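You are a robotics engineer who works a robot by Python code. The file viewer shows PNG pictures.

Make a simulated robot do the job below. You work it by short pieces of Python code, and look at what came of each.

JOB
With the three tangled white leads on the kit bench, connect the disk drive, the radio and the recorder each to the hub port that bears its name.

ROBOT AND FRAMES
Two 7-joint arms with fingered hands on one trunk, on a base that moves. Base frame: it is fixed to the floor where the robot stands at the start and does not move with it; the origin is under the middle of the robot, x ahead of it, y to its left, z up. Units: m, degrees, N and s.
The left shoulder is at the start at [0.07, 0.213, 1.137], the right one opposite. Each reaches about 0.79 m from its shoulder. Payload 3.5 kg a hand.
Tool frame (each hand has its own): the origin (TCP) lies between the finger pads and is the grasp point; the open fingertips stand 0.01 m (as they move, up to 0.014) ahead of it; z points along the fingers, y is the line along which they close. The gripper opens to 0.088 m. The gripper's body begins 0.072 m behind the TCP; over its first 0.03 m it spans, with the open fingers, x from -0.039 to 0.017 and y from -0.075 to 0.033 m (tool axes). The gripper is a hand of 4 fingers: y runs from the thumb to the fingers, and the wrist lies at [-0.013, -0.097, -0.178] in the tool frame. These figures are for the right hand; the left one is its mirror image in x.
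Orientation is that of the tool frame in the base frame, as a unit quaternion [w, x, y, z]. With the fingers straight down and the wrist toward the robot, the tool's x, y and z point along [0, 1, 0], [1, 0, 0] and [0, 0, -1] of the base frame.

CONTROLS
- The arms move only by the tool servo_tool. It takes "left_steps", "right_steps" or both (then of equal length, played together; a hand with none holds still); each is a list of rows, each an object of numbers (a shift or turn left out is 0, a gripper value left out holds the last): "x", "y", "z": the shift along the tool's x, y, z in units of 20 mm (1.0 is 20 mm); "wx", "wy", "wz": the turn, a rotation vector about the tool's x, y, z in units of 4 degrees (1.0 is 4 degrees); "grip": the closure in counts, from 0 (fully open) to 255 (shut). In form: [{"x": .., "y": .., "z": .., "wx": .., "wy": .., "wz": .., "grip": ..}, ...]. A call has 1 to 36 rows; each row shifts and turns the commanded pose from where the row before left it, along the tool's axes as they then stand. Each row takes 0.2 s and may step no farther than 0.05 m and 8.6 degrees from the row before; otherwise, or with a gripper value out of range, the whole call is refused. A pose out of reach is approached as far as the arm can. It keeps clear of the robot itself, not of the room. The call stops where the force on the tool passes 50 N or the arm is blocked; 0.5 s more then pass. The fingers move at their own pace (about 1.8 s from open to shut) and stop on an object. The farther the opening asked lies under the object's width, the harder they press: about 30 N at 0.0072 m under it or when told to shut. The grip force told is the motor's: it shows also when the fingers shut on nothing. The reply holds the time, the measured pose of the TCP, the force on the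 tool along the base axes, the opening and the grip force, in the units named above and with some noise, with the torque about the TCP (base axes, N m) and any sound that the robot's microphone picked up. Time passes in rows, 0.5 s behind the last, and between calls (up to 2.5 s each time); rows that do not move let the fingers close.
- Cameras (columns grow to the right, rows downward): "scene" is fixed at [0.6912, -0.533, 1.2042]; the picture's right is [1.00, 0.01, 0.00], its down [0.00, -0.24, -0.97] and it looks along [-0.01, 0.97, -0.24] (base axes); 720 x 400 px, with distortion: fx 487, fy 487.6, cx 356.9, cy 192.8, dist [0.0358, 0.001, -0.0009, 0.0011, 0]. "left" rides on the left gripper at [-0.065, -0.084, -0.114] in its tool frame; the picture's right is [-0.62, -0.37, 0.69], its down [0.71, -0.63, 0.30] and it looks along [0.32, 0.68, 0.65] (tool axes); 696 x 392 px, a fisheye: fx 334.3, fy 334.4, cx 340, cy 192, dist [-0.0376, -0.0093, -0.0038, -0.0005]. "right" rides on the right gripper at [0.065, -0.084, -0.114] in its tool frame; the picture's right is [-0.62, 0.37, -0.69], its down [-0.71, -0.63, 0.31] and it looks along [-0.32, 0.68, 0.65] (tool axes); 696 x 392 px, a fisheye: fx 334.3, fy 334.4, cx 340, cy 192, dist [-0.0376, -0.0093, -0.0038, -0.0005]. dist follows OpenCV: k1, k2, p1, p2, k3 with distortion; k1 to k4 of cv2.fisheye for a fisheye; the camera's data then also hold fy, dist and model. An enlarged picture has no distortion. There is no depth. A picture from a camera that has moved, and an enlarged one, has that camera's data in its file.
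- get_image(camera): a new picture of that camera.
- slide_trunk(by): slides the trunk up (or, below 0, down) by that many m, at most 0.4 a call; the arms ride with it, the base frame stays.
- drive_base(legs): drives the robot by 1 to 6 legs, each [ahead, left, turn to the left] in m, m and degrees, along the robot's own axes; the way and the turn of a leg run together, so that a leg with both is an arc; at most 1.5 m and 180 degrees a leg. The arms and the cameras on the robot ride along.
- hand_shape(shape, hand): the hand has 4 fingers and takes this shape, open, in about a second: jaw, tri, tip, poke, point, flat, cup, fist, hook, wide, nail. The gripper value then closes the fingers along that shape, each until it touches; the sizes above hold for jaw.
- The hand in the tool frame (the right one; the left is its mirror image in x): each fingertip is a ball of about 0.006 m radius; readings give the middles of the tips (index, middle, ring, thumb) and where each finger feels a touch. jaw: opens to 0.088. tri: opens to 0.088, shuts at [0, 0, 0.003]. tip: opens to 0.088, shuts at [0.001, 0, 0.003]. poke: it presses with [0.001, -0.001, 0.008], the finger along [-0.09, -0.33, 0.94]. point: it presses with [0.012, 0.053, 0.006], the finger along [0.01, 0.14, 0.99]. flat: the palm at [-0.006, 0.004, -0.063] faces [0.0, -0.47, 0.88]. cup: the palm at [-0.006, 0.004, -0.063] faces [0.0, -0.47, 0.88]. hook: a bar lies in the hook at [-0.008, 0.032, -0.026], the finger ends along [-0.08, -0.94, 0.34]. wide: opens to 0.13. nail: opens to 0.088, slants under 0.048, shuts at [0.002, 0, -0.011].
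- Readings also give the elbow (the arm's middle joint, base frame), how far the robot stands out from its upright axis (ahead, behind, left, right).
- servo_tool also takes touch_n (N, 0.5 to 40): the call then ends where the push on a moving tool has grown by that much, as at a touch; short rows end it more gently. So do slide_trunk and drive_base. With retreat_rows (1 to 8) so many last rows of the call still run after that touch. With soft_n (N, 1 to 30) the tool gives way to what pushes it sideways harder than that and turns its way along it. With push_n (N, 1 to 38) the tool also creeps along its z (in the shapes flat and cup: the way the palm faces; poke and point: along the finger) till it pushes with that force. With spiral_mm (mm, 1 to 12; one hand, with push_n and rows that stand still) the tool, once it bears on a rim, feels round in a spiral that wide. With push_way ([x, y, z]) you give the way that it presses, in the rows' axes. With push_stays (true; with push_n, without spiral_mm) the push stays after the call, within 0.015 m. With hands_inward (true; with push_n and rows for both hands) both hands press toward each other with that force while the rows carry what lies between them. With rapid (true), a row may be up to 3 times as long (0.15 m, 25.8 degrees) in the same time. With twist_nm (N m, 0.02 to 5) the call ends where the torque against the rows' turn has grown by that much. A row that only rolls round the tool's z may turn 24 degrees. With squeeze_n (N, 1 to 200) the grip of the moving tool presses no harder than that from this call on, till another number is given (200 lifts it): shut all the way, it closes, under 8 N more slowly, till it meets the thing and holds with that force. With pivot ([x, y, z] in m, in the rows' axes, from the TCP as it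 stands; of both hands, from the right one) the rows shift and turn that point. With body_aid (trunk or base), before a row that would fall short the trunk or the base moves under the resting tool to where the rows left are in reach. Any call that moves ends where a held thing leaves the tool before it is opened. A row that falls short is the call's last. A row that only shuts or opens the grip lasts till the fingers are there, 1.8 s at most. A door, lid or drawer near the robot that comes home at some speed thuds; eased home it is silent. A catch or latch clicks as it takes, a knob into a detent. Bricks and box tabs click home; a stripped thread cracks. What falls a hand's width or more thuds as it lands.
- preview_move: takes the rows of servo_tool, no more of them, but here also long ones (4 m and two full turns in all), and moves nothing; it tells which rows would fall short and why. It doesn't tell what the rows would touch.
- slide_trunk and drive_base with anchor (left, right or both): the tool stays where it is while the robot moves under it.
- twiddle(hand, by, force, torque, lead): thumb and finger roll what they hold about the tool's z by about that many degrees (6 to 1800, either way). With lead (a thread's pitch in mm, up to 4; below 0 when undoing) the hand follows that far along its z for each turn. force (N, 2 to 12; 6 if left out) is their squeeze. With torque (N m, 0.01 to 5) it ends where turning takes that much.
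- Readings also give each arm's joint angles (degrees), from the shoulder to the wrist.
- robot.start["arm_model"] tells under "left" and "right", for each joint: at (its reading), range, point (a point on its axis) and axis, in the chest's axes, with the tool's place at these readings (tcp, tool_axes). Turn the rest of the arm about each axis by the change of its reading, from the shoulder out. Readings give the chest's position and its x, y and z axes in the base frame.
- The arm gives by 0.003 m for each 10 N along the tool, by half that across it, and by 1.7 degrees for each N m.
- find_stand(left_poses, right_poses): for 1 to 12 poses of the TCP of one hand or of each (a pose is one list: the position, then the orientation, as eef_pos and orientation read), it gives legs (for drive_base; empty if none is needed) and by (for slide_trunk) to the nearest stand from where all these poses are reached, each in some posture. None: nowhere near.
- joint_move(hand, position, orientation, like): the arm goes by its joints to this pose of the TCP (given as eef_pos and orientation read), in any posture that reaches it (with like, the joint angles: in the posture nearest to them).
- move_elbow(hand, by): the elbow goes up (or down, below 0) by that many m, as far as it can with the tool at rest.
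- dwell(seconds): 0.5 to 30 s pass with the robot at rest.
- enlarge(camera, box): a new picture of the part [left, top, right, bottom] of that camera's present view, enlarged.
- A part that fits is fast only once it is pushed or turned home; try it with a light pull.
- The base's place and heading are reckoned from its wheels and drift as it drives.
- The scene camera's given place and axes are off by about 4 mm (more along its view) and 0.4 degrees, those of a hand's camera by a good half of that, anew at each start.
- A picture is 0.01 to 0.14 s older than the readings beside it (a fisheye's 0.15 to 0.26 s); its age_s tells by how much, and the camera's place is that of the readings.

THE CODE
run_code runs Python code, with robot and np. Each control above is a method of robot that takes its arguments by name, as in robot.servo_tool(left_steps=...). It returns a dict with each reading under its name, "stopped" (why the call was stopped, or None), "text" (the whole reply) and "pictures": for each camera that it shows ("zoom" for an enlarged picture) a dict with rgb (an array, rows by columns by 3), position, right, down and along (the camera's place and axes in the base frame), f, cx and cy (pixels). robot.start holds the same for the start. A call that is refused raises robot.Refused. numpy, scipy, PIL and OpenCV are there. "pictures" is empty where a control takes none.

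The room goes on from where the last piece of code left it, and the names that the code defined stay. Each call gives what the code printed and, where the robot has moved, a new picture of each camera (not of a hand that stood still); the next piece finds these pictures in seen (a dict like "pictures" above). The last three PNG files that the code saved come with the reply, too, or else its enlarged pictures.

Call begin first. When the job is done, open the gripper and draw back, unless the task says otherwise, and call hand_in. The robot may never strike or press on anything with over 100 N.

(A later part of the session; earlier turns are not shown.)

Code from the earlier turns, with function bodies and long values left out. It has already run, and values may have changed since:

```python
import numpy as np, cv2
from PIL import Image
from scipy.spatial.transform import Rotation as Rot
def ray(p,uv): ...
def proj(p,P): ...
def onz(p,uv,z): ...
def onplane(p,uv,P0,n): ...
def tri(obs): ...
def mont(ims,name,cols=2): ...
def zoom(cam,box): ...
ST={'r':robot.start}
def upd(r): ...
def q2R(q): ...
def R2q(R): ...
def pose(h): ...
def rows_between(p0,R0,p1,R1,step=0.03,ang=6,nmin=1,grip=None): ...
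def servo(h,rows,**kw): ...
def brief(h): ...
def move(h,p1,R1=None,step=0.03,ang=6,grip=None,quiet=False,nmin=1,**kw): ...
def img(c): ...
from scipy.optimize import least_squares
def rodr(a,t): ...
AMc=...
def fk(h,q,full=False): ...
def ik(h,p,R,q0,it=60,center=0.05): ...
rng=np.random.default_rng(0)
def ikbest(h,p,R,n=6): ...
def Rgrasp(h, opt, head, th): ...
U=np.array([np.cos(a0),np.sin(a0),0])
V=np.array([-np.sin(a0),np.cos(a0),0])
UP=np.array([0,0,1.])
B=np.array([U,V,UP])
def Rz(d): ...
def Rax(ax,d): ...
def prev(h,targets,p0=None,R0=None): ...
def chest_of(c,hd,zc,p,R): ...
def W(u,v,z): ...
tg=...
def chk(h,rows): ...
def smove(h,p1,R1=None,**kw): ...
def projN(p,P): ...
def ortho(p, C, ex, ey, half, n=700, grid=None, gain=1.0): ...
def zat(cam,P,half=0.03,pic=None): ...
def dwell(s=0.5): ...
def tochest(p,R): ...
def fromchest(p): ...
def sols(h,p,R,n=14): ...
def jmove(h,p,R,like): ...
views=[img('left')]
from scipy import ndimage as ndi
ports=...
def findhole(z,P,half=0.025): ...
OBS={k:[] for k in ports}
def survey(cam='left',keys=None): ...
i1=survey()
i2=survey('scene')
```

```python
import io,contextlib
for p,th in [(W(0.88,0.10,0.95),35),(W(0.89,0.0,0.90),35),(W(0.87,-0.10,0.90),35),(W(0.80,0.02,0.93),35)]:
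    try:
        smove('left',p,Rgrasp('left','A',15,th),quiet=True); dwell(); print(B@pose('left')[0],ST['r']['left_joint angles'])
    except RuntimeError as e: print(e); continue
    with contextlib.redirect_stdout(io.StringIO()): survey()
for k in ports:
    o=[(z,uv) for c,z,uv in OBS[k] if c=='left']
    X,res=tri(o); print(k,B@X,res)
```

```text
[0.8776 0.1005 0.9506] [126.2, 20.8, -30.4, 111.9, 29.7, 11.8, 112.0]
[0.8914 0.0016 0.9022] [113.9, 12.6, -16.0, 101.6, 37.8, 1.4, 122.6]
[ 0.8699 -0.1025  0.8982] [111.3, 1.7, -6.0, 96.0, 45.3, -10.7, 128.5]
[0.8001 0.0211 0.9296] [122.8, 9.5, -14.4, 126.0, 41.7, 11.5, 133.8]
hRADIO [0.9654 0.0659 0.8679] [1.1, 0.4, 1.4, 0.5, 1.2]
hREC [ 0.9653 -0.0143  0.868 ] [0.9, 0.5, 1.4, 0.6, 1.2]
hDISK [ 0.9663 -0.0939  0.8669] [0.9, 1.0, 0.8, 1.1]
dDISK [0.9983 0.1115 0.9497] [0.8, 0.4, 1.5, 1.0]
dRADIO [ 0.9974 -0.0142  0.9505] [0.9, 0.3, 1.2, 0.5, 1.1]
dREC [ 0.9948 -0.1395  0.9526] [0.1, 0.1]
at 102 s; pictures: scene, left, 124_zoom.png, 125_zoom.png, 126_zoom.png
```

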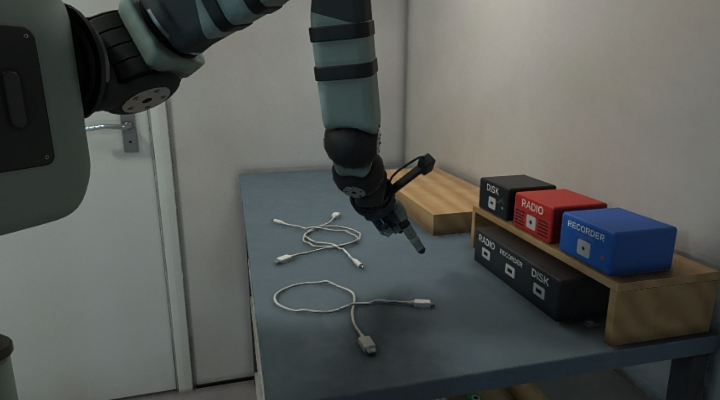

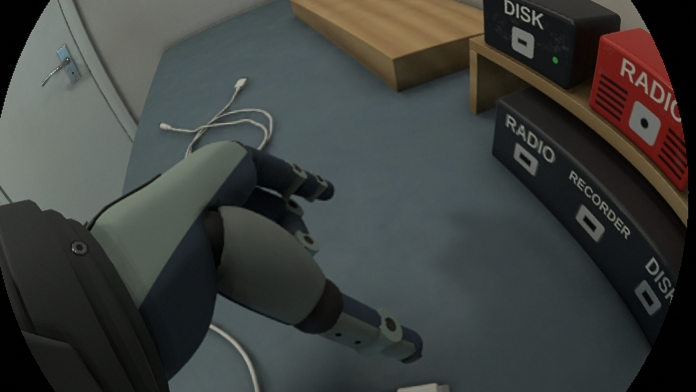

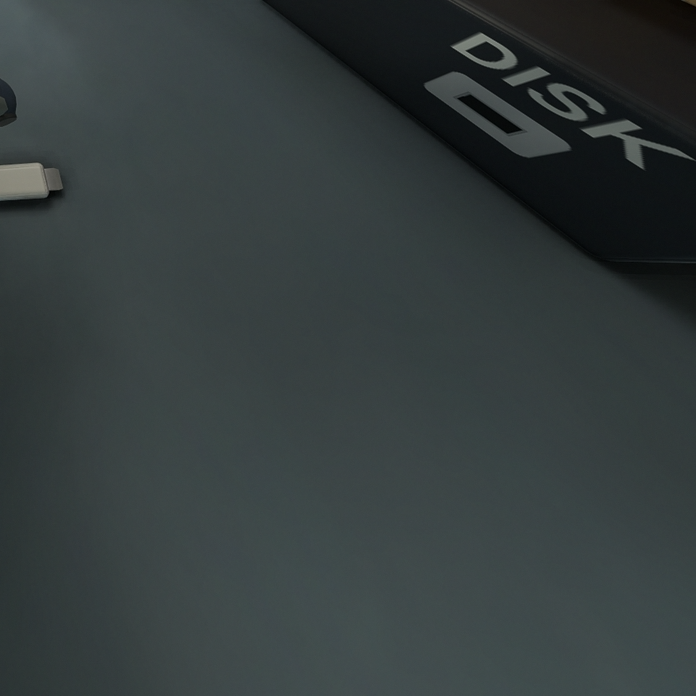

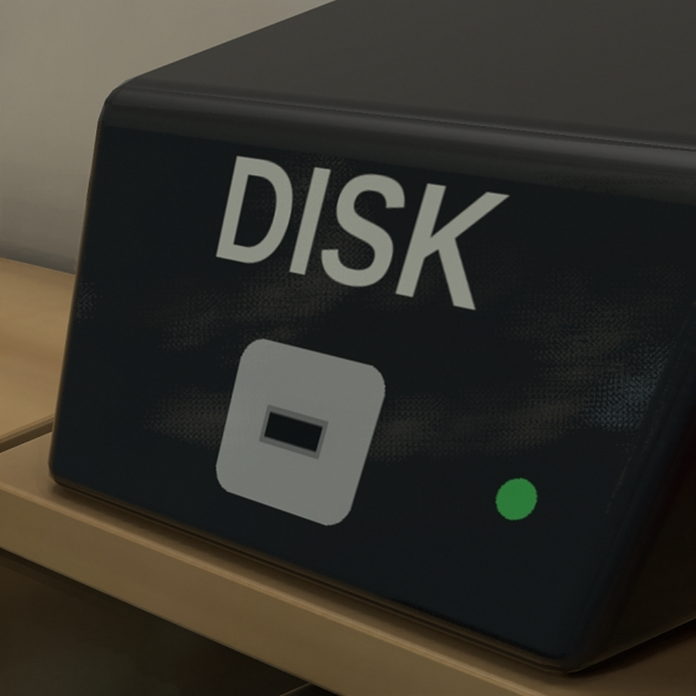

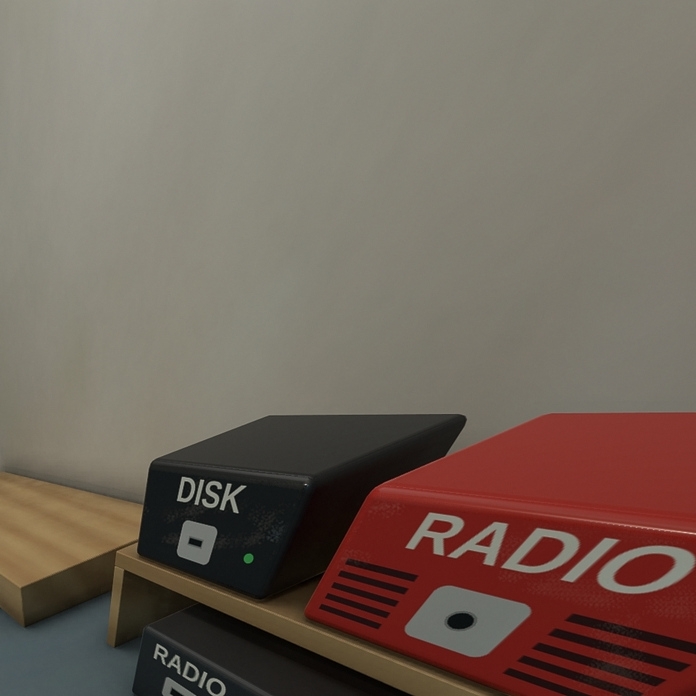

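```python
ports={'hRADIO':W(.9655,.066,.868),'hREC':W(.9655,-.0143,.868),'hDISK':W(.9658,-.094,.8675),'dDISK':W(.998,.1115,.950),'dRADIO':W(.9977,-.0142,.9502),'dREC':W(.9975,-.140,.9503)}
r=upd(robot.slide_trunk(by=0.055)); print(r['chest position'],r['trunk travel left (down, up)']); brief('left')
pA=np.array([.694,.055,.847])
prev('left',[(pA+[0.05,0.05,0.10],Rgrasp('left','A',-40,30)),(pA+[0,0,0.07],Rgrasp('left','A',-72,30)),(pA,Rgrasp('left','A',-72,30))])
for mg,q,el in sols('left',pA,Rgrasp('left','A',-72,30)): print('   ',round(mg),np.round(q),'elbow(chest)',np.round(el,2))
```

```text
[0.2465, -0.0725, 1.262] [-0.825, 0.015]
left t 105.1 pos [0.7673 0.2266 0.9838] F [-0.8, -0.2, 0.0] open 0.086 gf 0.2 stop None
9 rows: left hand would fall short: row 6 (row 6: the arm can't take that pose from this posture; short by 0.017 m and 7.0 degrees; another posture of the arm reaches the last pose; with body_aid the robot looks for a place from which the rows are in reach)
    20 [ 69.  72.  30. 124. -53.  50. -61.] elbow(chest) [ 0.16  0.49 -0.06]
    19 [ 31.  78.  75. 125. -44.  47. -67.] elbow(chest) [ 0.11  0.5  -0.08]
    18 [142. 119. -17. 126. -22.  43. -81.] elbow(chest) [-0.    0.47 -0.13]
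    14 [ 81.  -9. -18. 125.  41.  85. 112.] elbow(chest) [ 0.35  0.18 -0.07]
    3 [ 75. -20. -46. 125. -37.  85.  62.] elbow(chest) [ 0.34  0.13 -0.09]
at 105 s; pictures: scene, right, left
```

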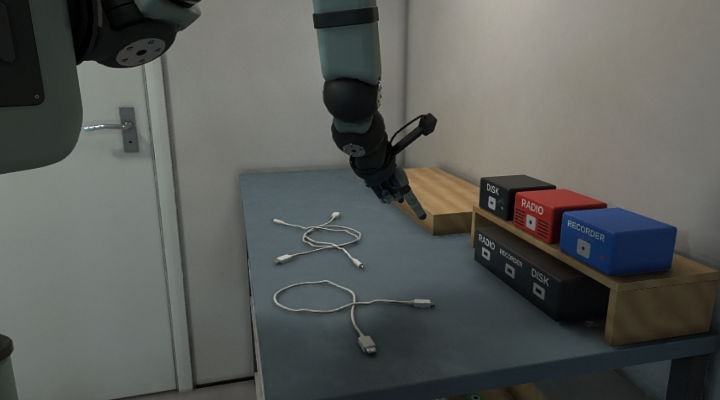

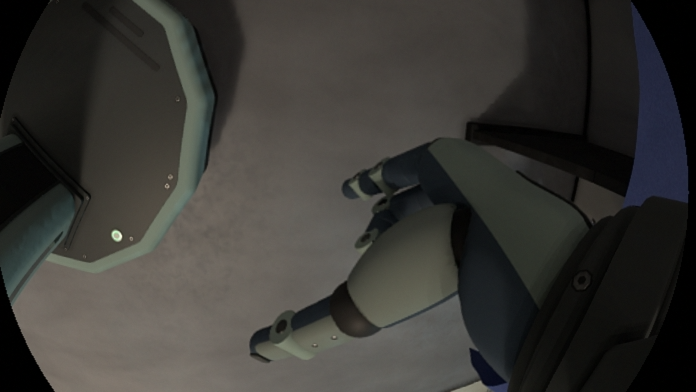

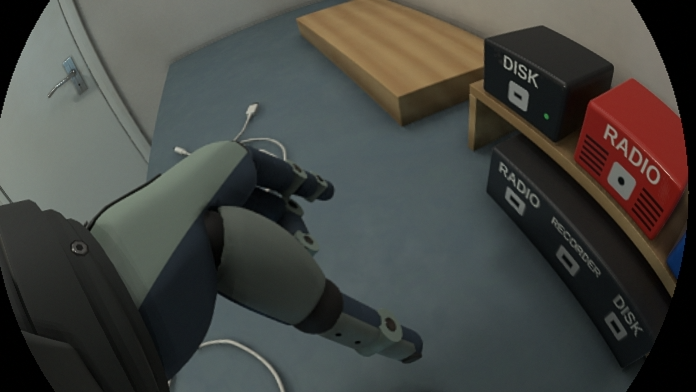

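```python
def prev(h,targets,p0=None,R0=None,step=0.04,ang=8):
    if p0 is None: p0,R0=pose(h)
    rows=[];cum=[]
    for p1,R1 in targets:
        rows+=rows_between(p0,R0,np.array(p1,float),R1,step=step,ang=ang); p0,R0=np.array(p1,float),R1; cum.append(len(rows))
    if len(rows)>36: return prev(h,targets,step=step*1.3,ang=ang*1.3)
    t=robot.preview_move(**{h+'_steps':rows})['text'].split('\n'+h+' fingertips')[0]
    print(cum,t[:330]); return 'every row' in t
G=lambda hd,th=30: Rgrasp('left','A',hd,th)
prev('left',[(pA+[0.08,0.05,0.06],G(-10)),(pA+[0.05,0.0,0.05],G(-45)),(pA+[0,0,0.04],G(-72)),(pA,G(-72))])
prev('left',[(W(0.87,-0.05,0.93),G(-30)),(W(0.87,-0.08,0.93),G(-72)),(pA+[0,0,0.05],G(-72)),(pA,G(-72))])
prev('left',[(W(0.85,0.1,0.93),G(-30)),(W(0.85,0.1,0.93),G(-72)),(pA+[0,0,0.05],G(-72)),(pA,G(-72))])
prev('left',[(pA+[0,0,0.05],G(0)),(pA+[0,0,0.05],G(-72)),(pA,G(-72))])
```

```text
[4, 9, 13, 15] left hand would fall short: row 13 (row 13: the arm would meet the robot's body; short by 0.006 m and 3.0 degrees; another posture of the arm reaches the last pose; with body_aid the robot looks for a place from which the rows are in reach)
[6, 12, 17, 19] every row is in reach
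[6, 12, 20, 22] every row is in reach
[6, 15, 17] left hand would fall short: row 14, 15 (row 14: joint 5, 7 at its end (1 is at the shoulder); short by 0.002 m and 7.0 degrees; another posture of the arm reaches the last pose; with body_aid the robot looks for a place from which the rows are in reach)
at 108 s; pictures: scene
```

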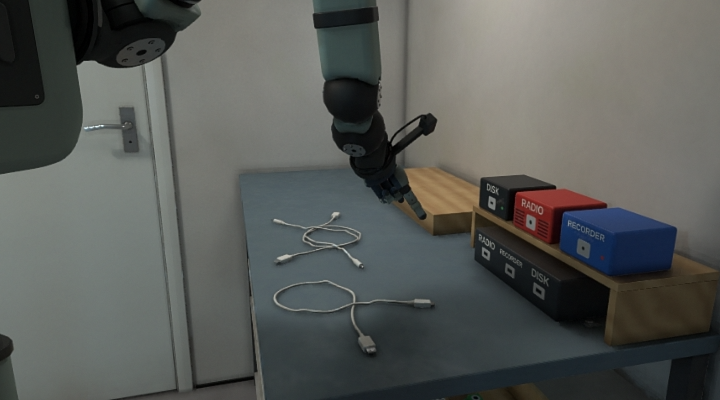

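```python
servo('left',[{'grip':140}])
def route(h,targets,**kw):
    if not prev(h,targets): raise RuntimeError('no route')
    for p,R in targets:
        r=move(h,np.array(p,float),R,quiet=True,**kw)
        if r['stopped']: print('STOP',r['stopped']); break
    dwell(); brief(h); print(ST['r'][h+'_joint angles'])
route('left',[(W(0.86,-0.05,0.94),G(-30)),(W(0.86,-0.08,0.93),G(-72)),(pA+[0,0,0.05],G(-72))])
L=img('left'); z=zat('left',pA,0.04,L)
hd=np.radians(-72); e1=np.array([np.cos(hd),np.sin(hd),0]); e2=np.array([-np.sin(hd),np.cos(hd),0])
Cc=np.array([pA[0],pA[1],0.845])
Image.fromarray(ortho(z,Cc,e1,e2,0.035,grid=0.005)).save('o.png')
```

```text
[6, 12, 17] every row is in reach
left t 120.6 pos [0.699  0.0611 0.8978] F [-0.3, 0.3, 0.9] open 0.0395 gf 0.0 stop None
[97.6, 46.8, -16.5, 133.2, -78.7, 54.7, -52.3]
at 121 s; pictures: scene, left, o.png
```

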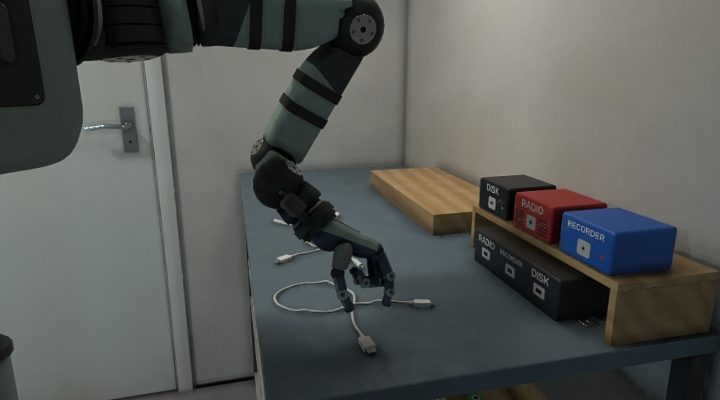

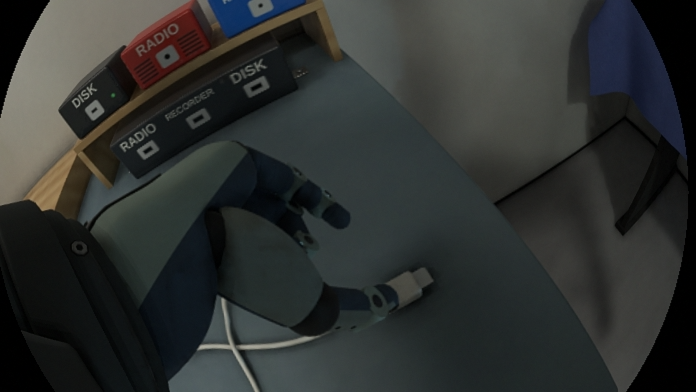

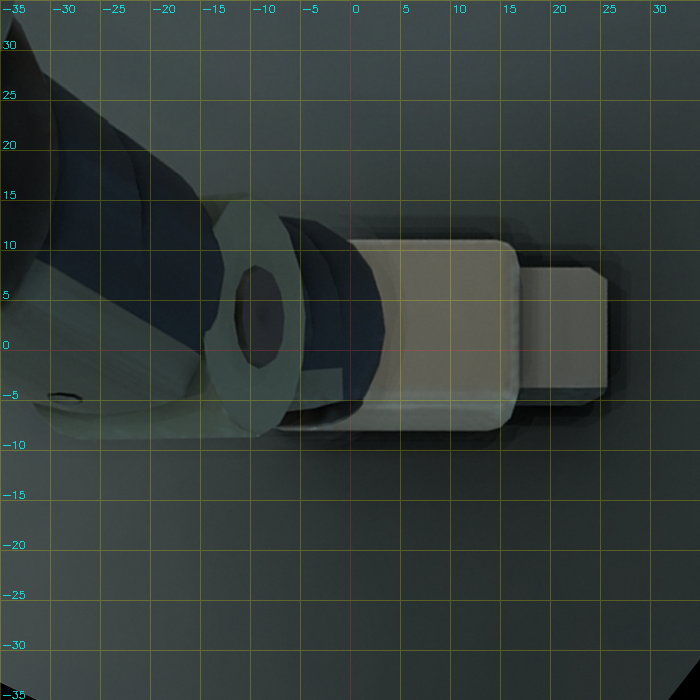

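```python
def mpose(h,n=3):
    ps=[];qs=[]
    for i in range(n):
        dwell(); p,R=pose(h); ps.append(p); qs.append(R)
    return np.mean(ps,0),Rot.from_matrix(qs).mean().as_matrix()
def route(h,targets,step=0.03,ang=6,check=True,**kw):
    dwell()
    if check and not prev(h,targets): raise RuntimeError('no route')
    p0,R0=pose(h); rows=[]
    for p,R in targets:
        rows+=rows_between(p0,R0,np.array(p,float),R,step,ang); p0,R0=np.array(p,float),R
    for i in range(0,len(rows),36):
        r=servo(h,rows[i:i+36],**kw)
        if r['stopped']: print('STOP',r['stopped']); break
    dwell(); brief(h); p,R=pose(h)
    print('  err',np.round((p-p0)*1000,1),round(np.degrees(np.linalg.norm(Rot.from_matrix(R.T@R0).as_rotvec())),2),ST['r'][h+'_joint angles'])
def shift(h,d,step=0.01,pre=[],post=[],**kw):
    # relative shift in base axes
    p,R=pose(h); rows=rows_between(p,R,p+np.array(d,float),R,step)
    return servo(h,pre+rows+post,**kw)
GT=np.array([-0.001,0,0.0028])
gA=Cc+e1*0.0045+e2*0.003; RA=G(-72)
servo('left',[{'grip':165}])
route('left',[(np.array([gA[0],gA[1],0.862])-RA@GT,RA)])
z=zat('left',gA,0.05); zs=zat('scene',gA,0.04)
mont([z['rgb'],zs['rgb']],'m.png'); print(ST['r']['left_fingertips'])
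```

```text
[1] every row is in reach
left t 126.5 pos [0.6954 0.0528 0.8631] F [-0.4, 0.3, -0.6] open 0.0283 gf 0.1 stop None
  err [-2.1 -1.  -0.8] 0.3 [87.5, 51.6, -2.8, 126.8, -72.6, 55.9, -52.7]
[[0.0002, 0.021, 0.0034], [0.0068, -0.0027, -0.0401], [0.0208, -0.006, -0.0474], [0.0001, -0.022, 0.0036]]
at 127 s; pictures: scene, left, m.png
```

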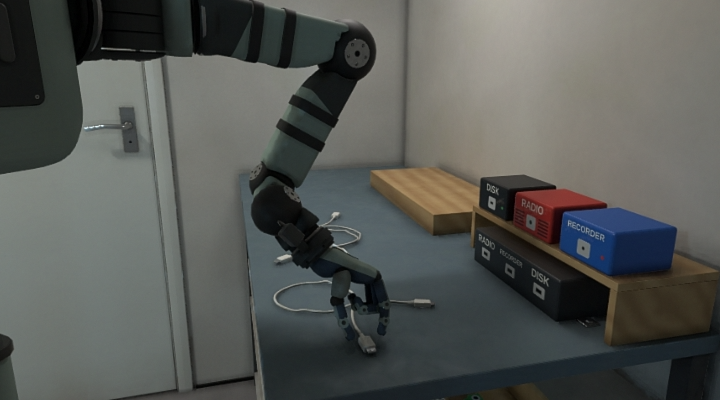

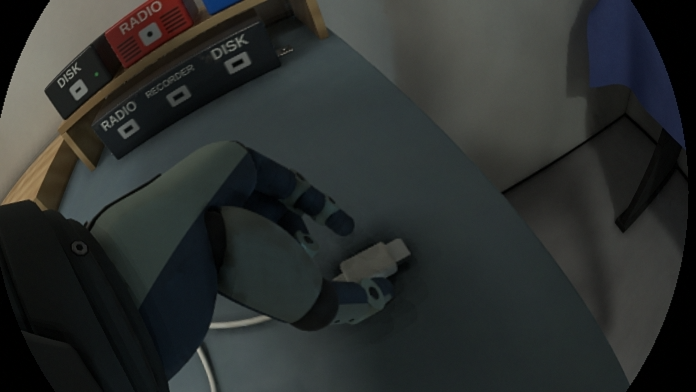

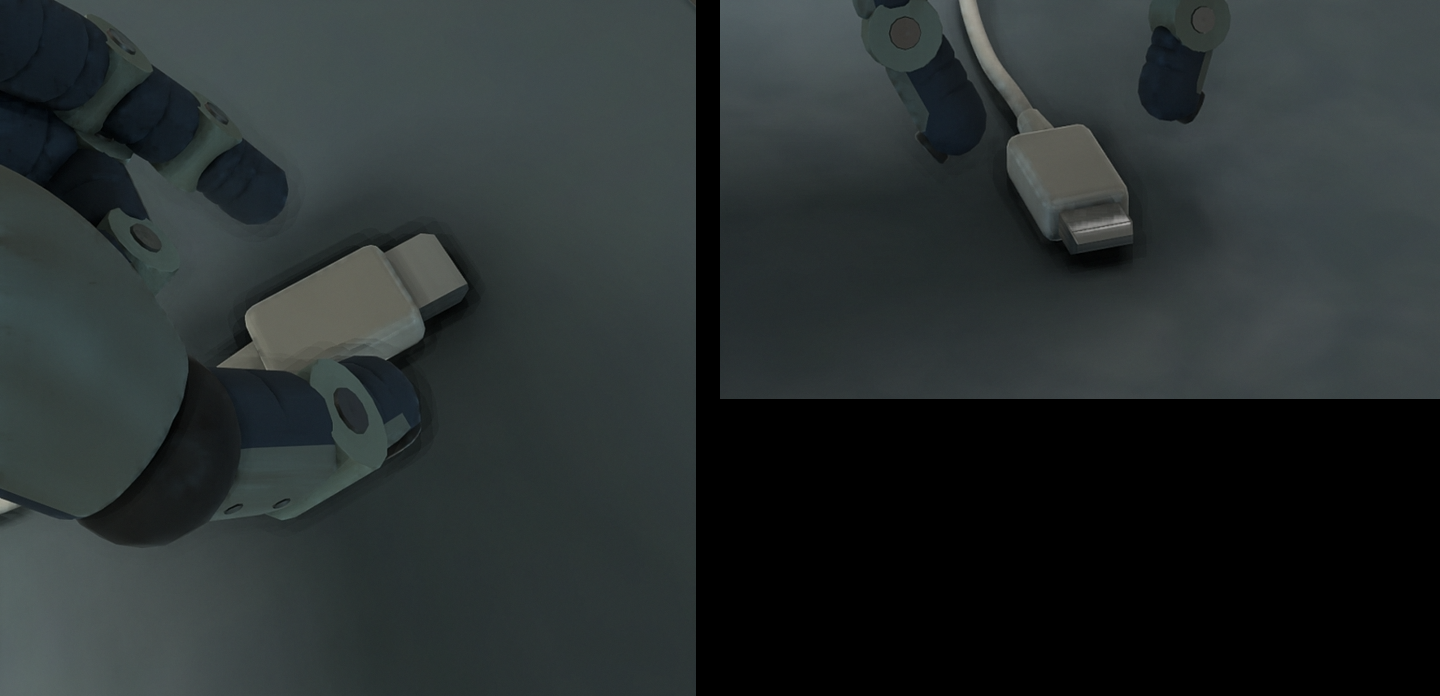

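```python
p,R=pose('left'); tgt=np.array([gA[0],gA[1],0.862])-RA@GT
shift('left',[tgt[0]-p[0],tgt[1]-p[1],-0.008])
r=shift('left',[0,0,-0.018],step=0.001,touch_n=2.5); brief('left'); print(r['text'][:300])
dwell(); brief('left')
z=zat('left',gA,0.04); zs=zat('scene',gA,0.025)
mont([z['rgb'],zs['rgb']],'m.png'); print(ST['r']['left_fingertips'])
```

```text
left t 132.0 pos [0.6955 0.0505 0.8504] F [0.6, -0.3, 0.3] open 0.0283 gf 0.1 stop stopped in row 7 (left hand): the force on the tool changed by as much as was asked; the commanded pose now lies on the row's line, as far along as the tool got
t: 132.0
left_eef_pos: [0.6955, 0.0505, 0.8504]
left_orientation: [0.212, 0.567, 0.781, -0.154]
left_wrist_force: [0.6, -0.3, 0.3]
left_ft_torque: [0.0, 0.0, -0.02]
left_opening: 0.0283
left_grasp_force: 0.1
left_shape: tip
left_fingertips: [[0.0002, 0.021, 0.0034], [0.0068, -0.0027, -0.0401], [0.02
left t 132.6 pos [0.6955 0.0505 0.8504] F [-0.5, 0.4, -0.2] open 0.0283 gf 0.0 stop None
[[0.0002, 0.021, 0.0034], [0.0068, -0.0027, -0.0401], [0.0208, -0.006, -0.0474], [-0.0001, -0.0219, 0.0018]]
at 133 s; pictures: scene, left, m.png
```

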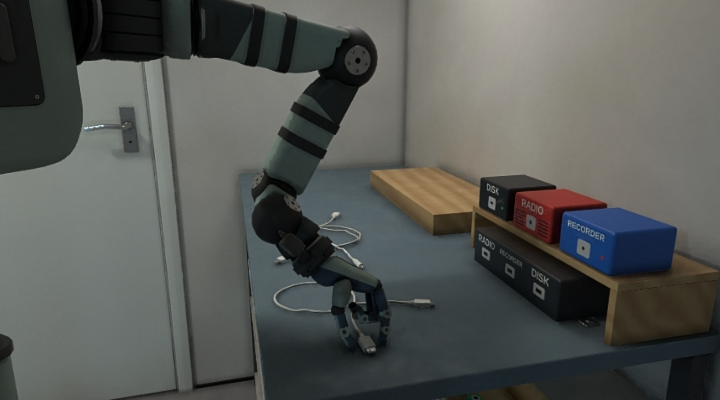

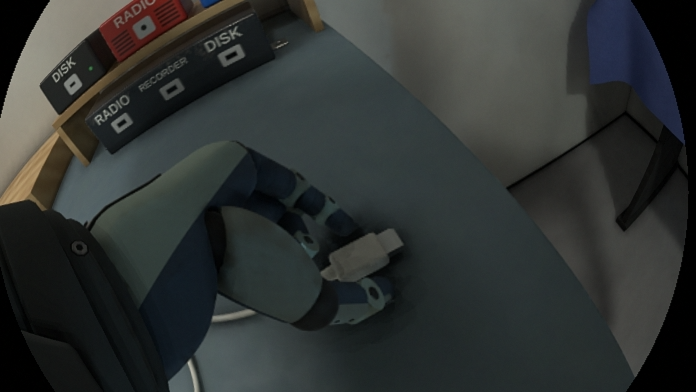

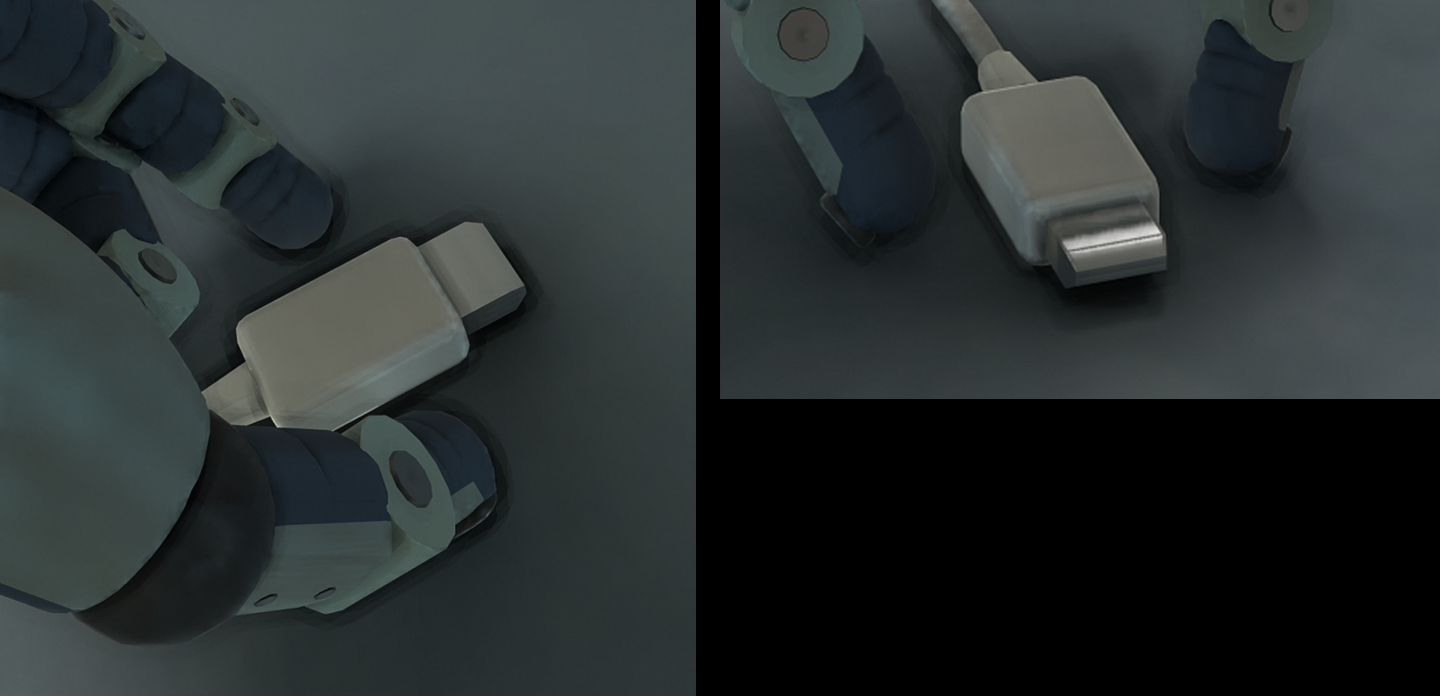

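```python
r=shift('left',[0,0,-0.006],step=0.0005,touch_n=4); brief('left')
dwell(); brief('left')
print([k for k in r if 'touch' in k], r['text'][-900:])
zs=zat('scene',gA,0.025); Image.fromarray(zs['rgb']).save('m.png')
```

```text
left t 137.1 pos [0.6954 0.0508 0.8501] F [0.2, 0.2, 0.7] open 0.0328 gf 0.0 stop stopped in row 6 (left hand): the force on the tool changed by as much as was asked; the commanded pose now lies on the row's line, as far along as the tool got
left t 137.7 pos [0.6954 0.0508 0.8501] F [-0.4, 0.4, 0.1] open 0.0328 gf 0.0 stop None
['left_touch'] ]
right_orientation: [-0.329, 0.82, 0.411, -0.225]
right_wrist_force: [-0.1, 0.1, -0.4]
right_ft_torque: [0.02, 0.02, 0.0]
right_opening: 0.0812
right_grasp_force: 0.1
right_shape: nail
right_fingertips: [[0.0009, 0.0479, 0.0022], [-0.0072, -0.0033, -0.0389], [-0.021, -0.0066, -0.0473], [0.0, -0.0501, 0.0008]]
right_joint angles: [56.1, 9.6, -1.5, 67.0, -1.2, 1.0, 0.9]
right_elbow: [0.3927, -0.4341, 1.0754]
left joints allow a turn about the tool's z of: [210.0, -10.0]
trunk travel left (down, up): [-0.825, 0.015]
robot x, y, heading: [0.242, -0.0717, -25.7]
stands out: [0.383, 0.265, 0.518, 0.336]
chest position: [0.2459, -0.0711, 1.2613]
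chest axes: [[0.8988, -0.4384, -0.0024], [0.4384, 0.8988, -0.0006], [0.0024, -0.0005, 1.0]]
stopped in row 6 (left hand): the force on the tool changed by as much as was asked; the commanded pose now lies on the row's line, as far along as the tool got
at 138 s; pictures: scene, left, m.png
```

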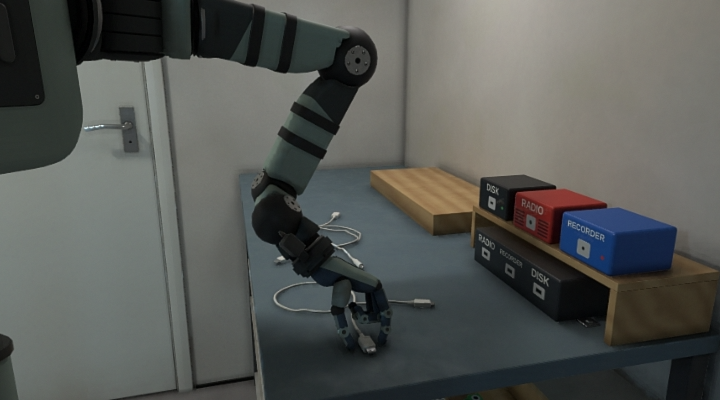

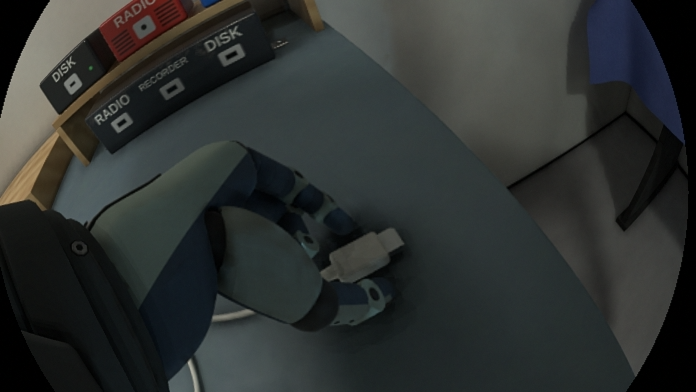

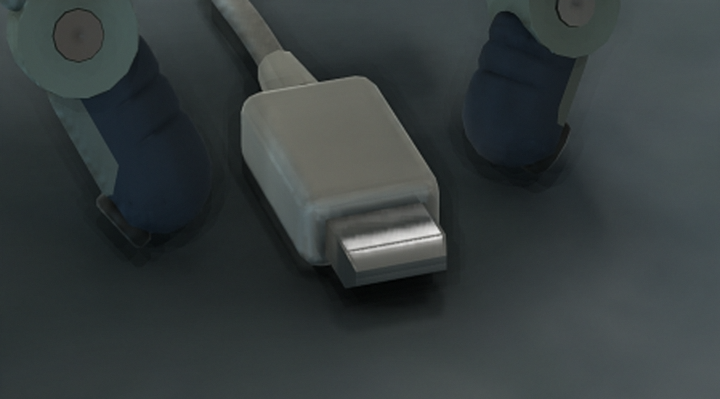

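```python
r=servo('left',[{'grip':255}],squeeze_n=15); brief('left'); print(r['left_fingertips'],r.get('left_touch'))
dwell(); brief('left')
z=zat('left',gA,0.04); zs=zat('scene',gA,0.03)
shift('left',[0,0,0.025],step=0.006); dwell(); brief('left'); print(ST['r']['left_fingertips'],ST['r'].get('left_touch'))
g2=gA+[0,0,0.025]
z2=zat('left',g2,0.04); zs2=zat('scene',g2,0.03)
mont([z['rgb'],zs['rgb'],z2['rgb'],zs2['rgb']],'m.png')
```

```text
left t 141.2 pos [0.6964 0.0496 0.8523] F [0.2, -0.6, 2.2] open 0.0054 gf 11.3 stop None
[[-0.0006, 0.013, 0.0052], [0.0068, -0.0027, -0.0401], [0.0208, -0.006, -0.0474], [0.0005, -0.0139, 0.0026]] [[0.001, 0.0099, 0.0054], None, None, [0.0009, -0.0102, 0.0053]]
left t 141.9 pos [0.6936 0.0488 0.8501] F [0.3, 0.9, 1.4] open 0.0114 gf 6.6 stop None
left t 144.9 pos [0.6948 0.0491 0.8751] F [1.3, 0.2, -0.3] open 0.0109 gf 6.5 stop None
[[0.0, 0.0126, 0.0041], [0.0067, -0.0021, -0.0495], [0.021, -0.0044, -0.0549], [-0.001, -0.0128, 0.0028]] [[0.0003, 0.0083, 0.0037], None, None, [-0.0003, -0.0094, 0.0027]]
at 146 s; pictures: scene, left, m.png
```

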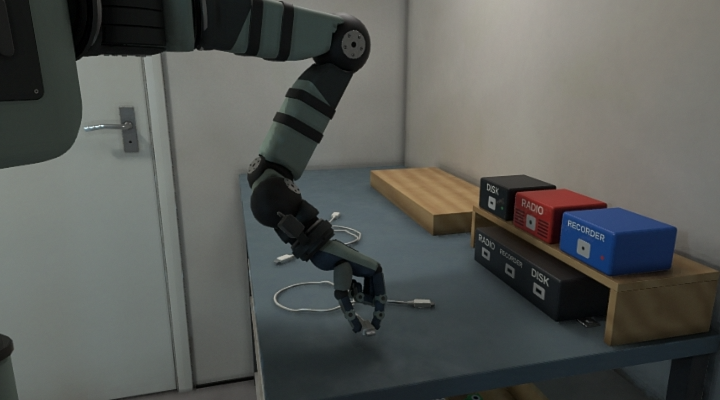

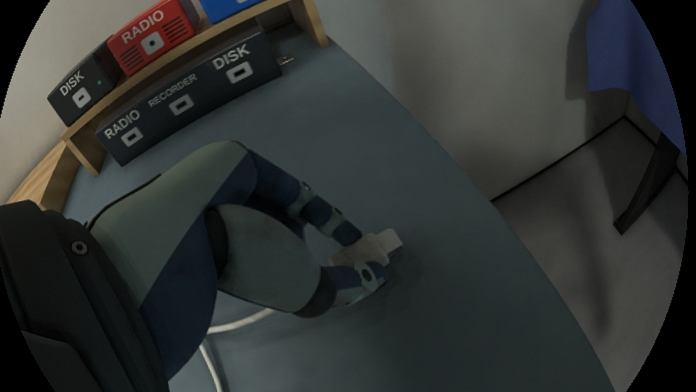

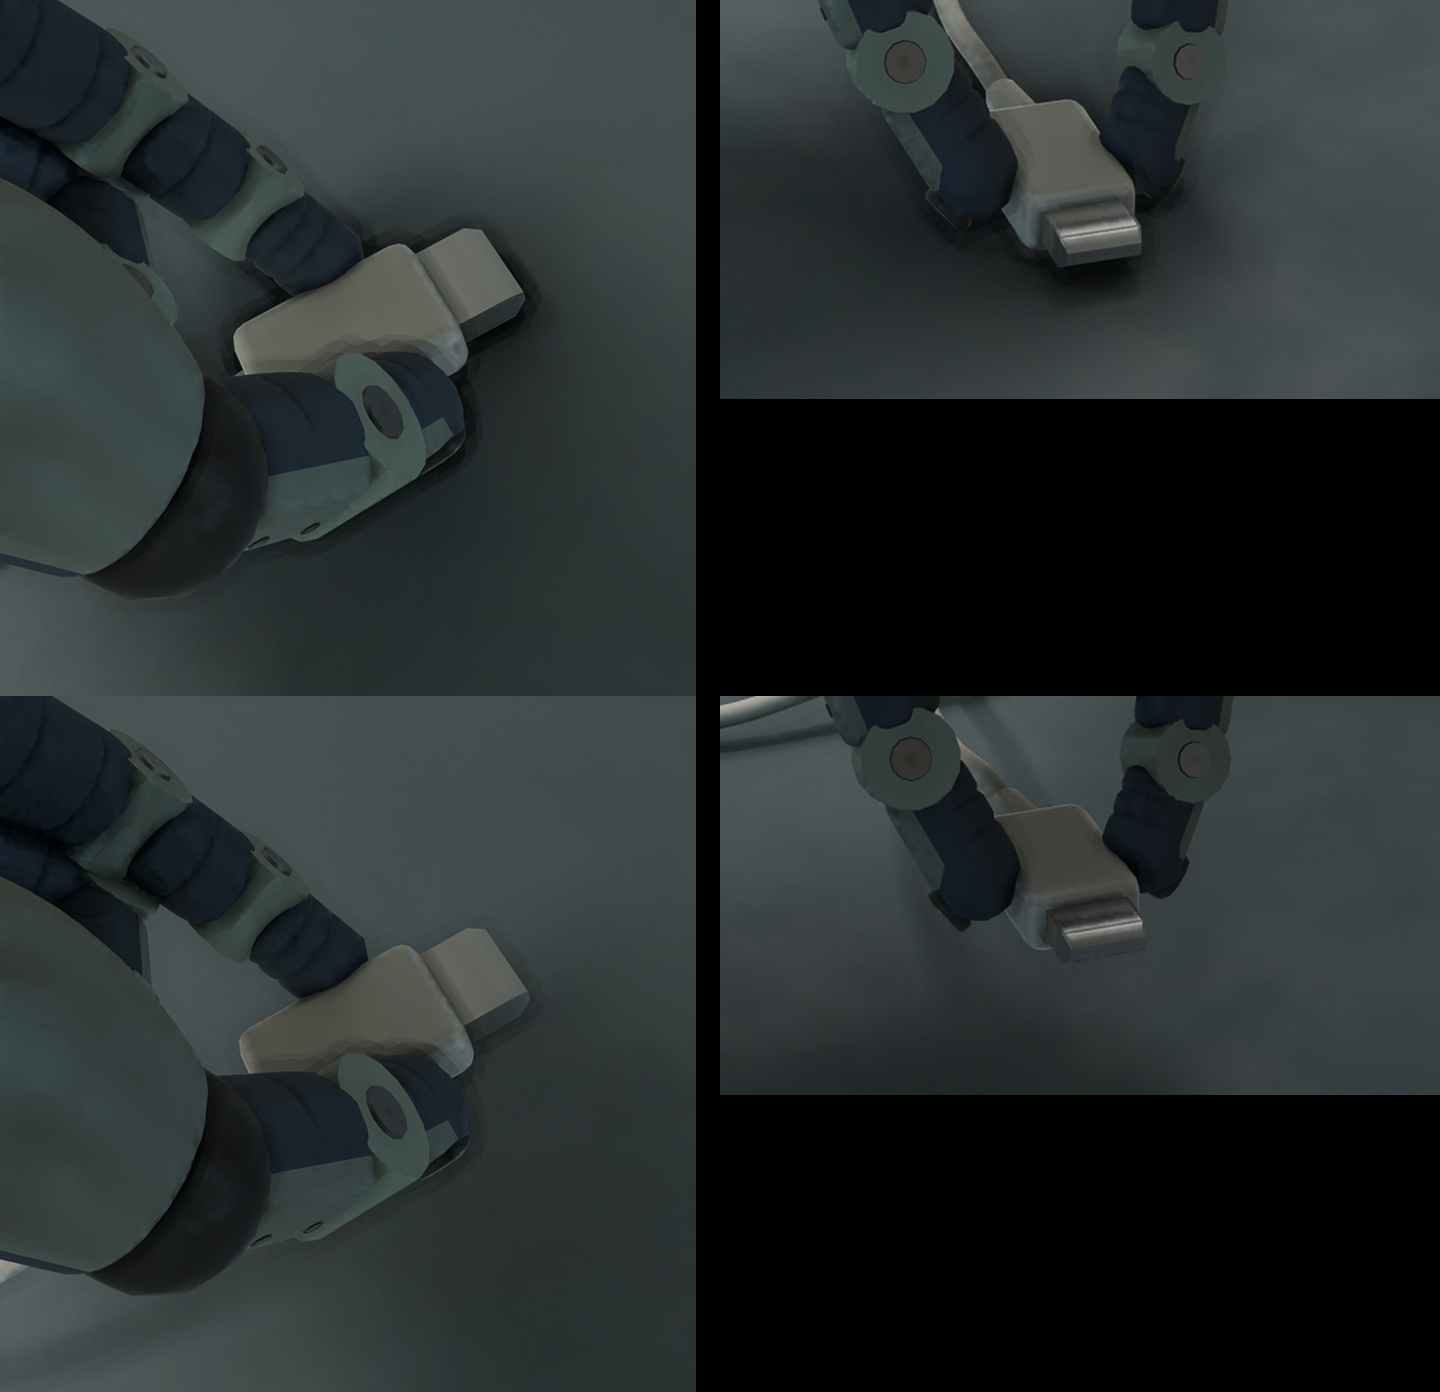

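```python
P=ports['hDISK']
T=[(W(0.86,-0.10,0.89),G(-72)),(W(0.87,-0.09,0.89),G(-30)),(W(0.89,-0.094,0.885),G(15))]
route('left',T,step=0.015,ang=4)
p,R=pose('left')
z=zat('left',p+U*0.03,0.06); zs=zat('scene',p+U*0.04,0.07)
mont([z['rgb'],zs['rgb']],'m.png')
```

```text
[5, 11, 17] every row is in reach
left t 156.6 pos [0.884  0.1388 0.8833] F [0.3, 0.2, -1.3] open 0.0147 gf 7.2 stop None
  err [-0.  -0.8 -1.7] 0.33 [90.7, 28.1, 35.5, 69.4, 75.8, 9.9, 98.0]
at 157 s; pictures: scene, left, m.png
```

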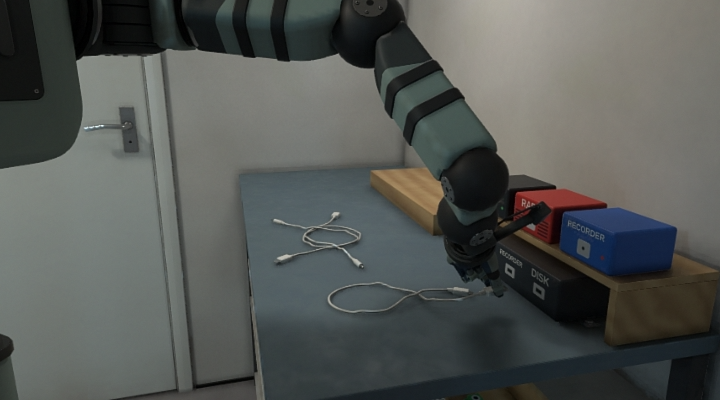

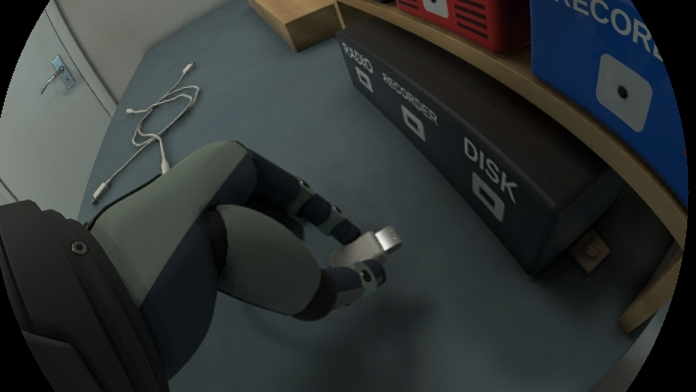

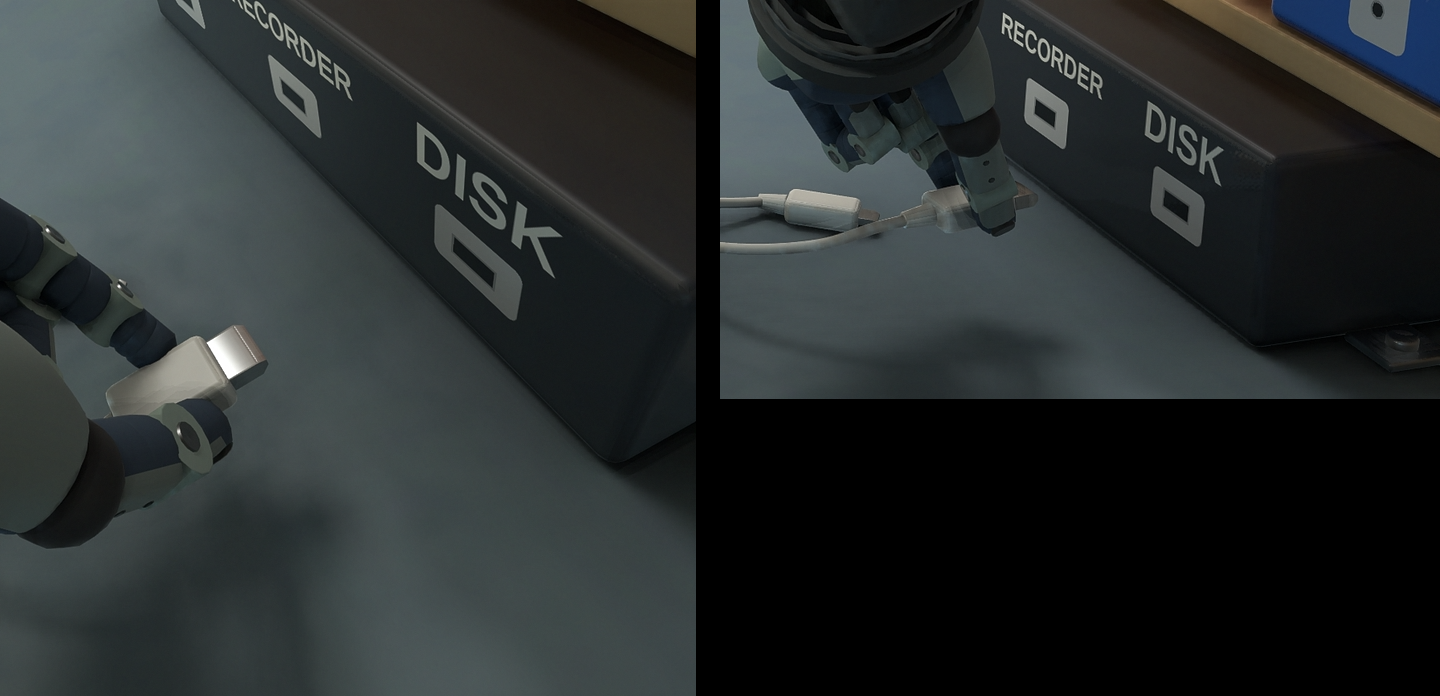

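```python
def box(x0,x1,w,h):
    c=[np.array([x,y,z]) for x in (x0,x1) for y in (-w/2,w/2) for z in (-h/2,h/2)]
    return [(c[i],c[j]) for i in range(8) for j in range(i+1,8) if bin(i^j).count('1')==1]
def cyl(x0,x1,r):
    E=[]; n=16
    for x in (x0,x1):
        for i in range(n):
            a,b=2*np.pi*i/n,2*np.pi*(i+1)/n
            E.append((np.array([x,r*np.cos(a),r*np.sin(a)]),np.array([x,r*np.cos(b),r*np.sin(b)])))
    return E
MOD={'A':box(-0.0095,0,0.012,0.0045)+box(-0.0335,-0.0095,0.016,0.009)+[(np.array([-0.0455,0,0]),np.array([0.0,0,0]))]}
def overlay(z,segs,col=(0,255,0),sc=1,im=None):
    if im is None: im=z['rgb'].copy()
    for a,b in segs:
        A=proj(z,a)*16;Bb=proj(z,b)*16
        cv2.line(im,tuple(int(x) for x in A),tuple(int(x) for x in Bb),col,1,cv2.LINE_AA,4)
    return im
def placed(m,tip,Rp): return [(tip+Rp@a,tip+Rp@b) for a,b in MOD[m]]
def Rplug(yaw,pitch,roll,base=15): return Rz(base+yaw)@Rax([0,1,0],-pitch)@Rax([1,0,0],roll)
def align(z,P,c):
    # shift camera so that the seen port point c falls on P
    z=dict(z); z['position']=z['position']+(P-c); return z
def bright(im,g=1.6): return np.clip(255*(im/255.)**(1/g),0,255).astype(np.uint8)
def look2(P,ahead=0.022,half=0.036):
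    out=[]
    for cam in ('left','scene'):
        z=zat(cam,P-U*ahead,half); c,info,im=findhole(z,P)
        print(cam,None if c is None else np.round(B@(c-P)*1000,1),info and {a:np.round(b,1).tolist() for a,b in info.items()})
        out.append((z,c))
    return out
route('left',[(P-U*(0.0235+0.014)+UP*0.005,G(15))],step=0.01)
LK=look2(P)
mont([bright(LK[0][0]['rgb']),bright(cv2.resize(LK[1][0]['rgb'],None,fx=1.0,fy=1.0))],'m.png')
print(LK[0][0]['f'],LK[1][0]['f'])
```

```text
[1] every row is in reach
left t 161.9 pos [0.9235 0.15   0.874 ] F [0.8, -0.5, 0.5] open 0.0149 gf 6.4 stop None
  err [2.5 0.5 1.5] 0.31 [85.6, 24.6, 33.0, 52.6, 70.6, 4.5, 88.6]
left [-0.   0.4 -0.9] {'hole': [13.6, 6.0], 'plate': [28.4, 18.4], 'off': [0.8, -1.5]}
scene [-0.  -0.7  9.2] {'hole': [13.6, 5.9], 'plate': [28.8, 18.2], 'off': [0.6, -0.3]}
1386.0 4431.5
at 163 s; pictures: scene, left, m.png
```

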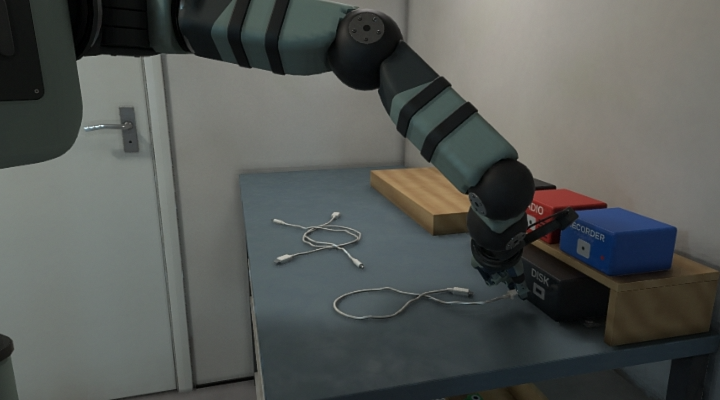

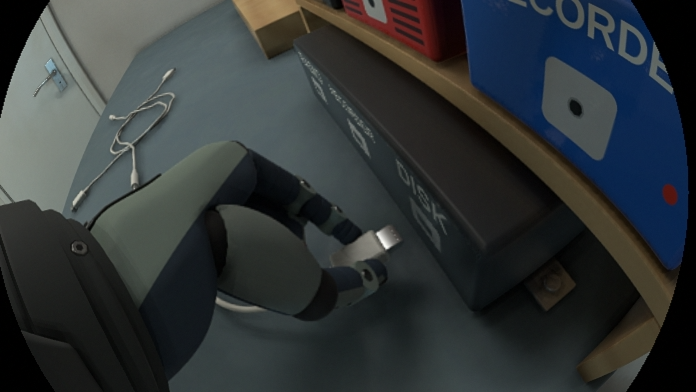

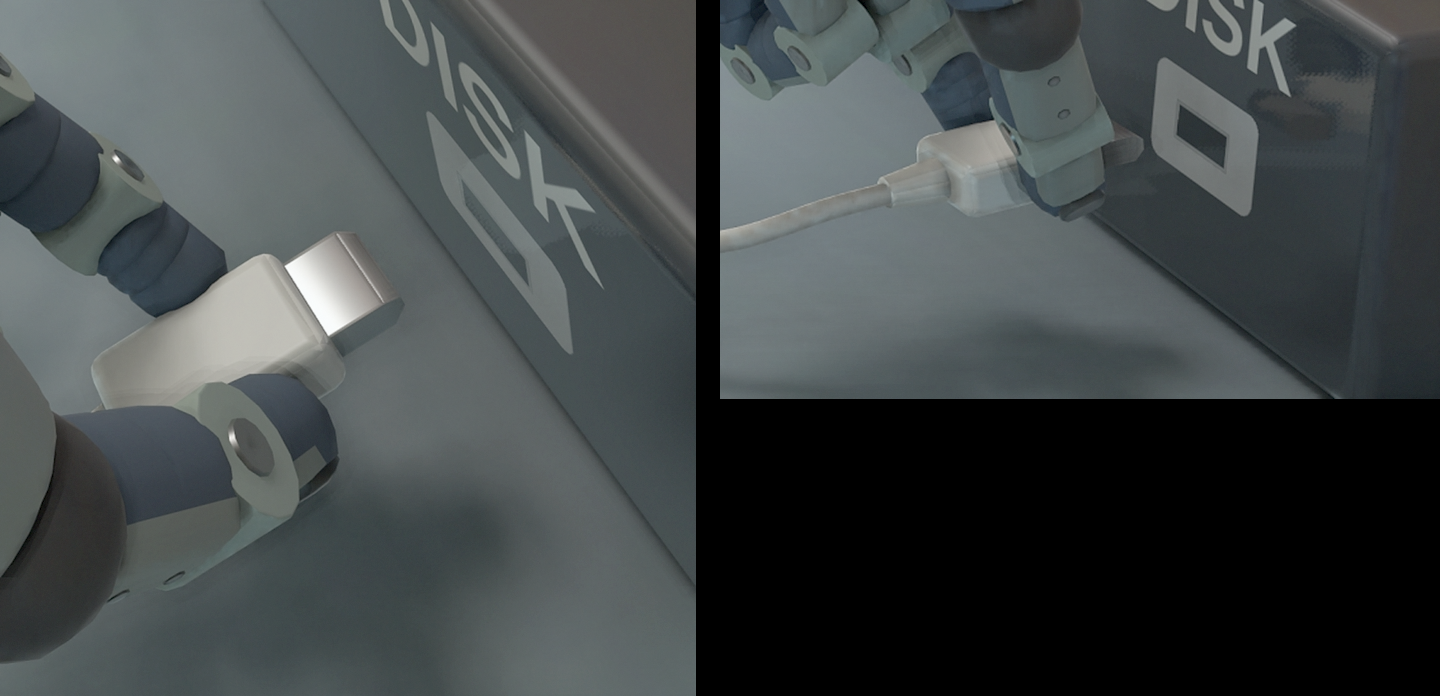

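```python
def fitpose(obs,P,x0=None,prior=(15,15,15)):
    # obs: (pic, uv, model point, weight)
    def res(x):
        tip=P+B.T@(x[:3]/1000); Rp=Rplug(*x[3:6]); r=[]
        for z,uv,m,w in obs:
            X=tip+Rp@(np.array(m)/1000); d=np.linalg.norm(X-z['position'])
            r+=list(w*(proj(z,X)-uv)/z['f']*d*1000/0.25)
        return np.r_[r,x[3:6]/np.array(prior)]
    s=least_squares(res,x0 if x0 is not None else np.array([-12,0,0,0,0,0.]))
    cov=np.linalg.inv(s.jac.T@s.jac)
    print('tip-port (u,v,z mm), yaw,pitch,roll:',np.round(s.x,1),'sd',np.round(np.sqrt(np.diag(cov)),1),'res mm',np.round(s.fun[:-3]*0.25,1))
    return s.x,P+B.T@(s.x[:3]/1000),Rplug(*s.x[3:6])
zl=align(LK[0][0],P,LK[0][1]); zs=align(LK[1][0],P,LK[1][1])
obs=[(zl,(286,266),(-9.5,6,2.25),1),(zl,(329,336),(-9.5,-6,2.25),1),(zl,(334,234),(-2,6,2.25),1),(zl,(383,303),(-2,-6,2.25),1),(zl,(403,299),(0,-6,0.6),0.7),(zl,(342,355),(-9.5,-6,-2.25),1),
     (zs,(423,146),(0,-6,0),1),(zs,(163,192),(-45.5,0,0),1)]
x,tip,Rp=fitpose(obs,P)
def show2(zl,zs,m,tip,Rp,name='m.png'):
    mont([overlay(q,placed(m,tip,Rp),im=bright(q['rgb'])) for q in (zl,zs)],name)
show2(zl,zs,'A',tip,Rp)
```

```text
tip-port (u,v,z mm), yaw,pitch,roll: [-13.2   2.8   0.3   1.5   5.6  -7.1] sd [0.1 0.2 0.4 0.6 0.6 1.7] res mm [-0.4  0.1 -0.1  0.   0.3 -0.2  0.3 -0.3  0.1 -0.  -0.1  0.3  0.1  0.1 -0.1  0. ]
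at 163 s; pictures: m.png
```

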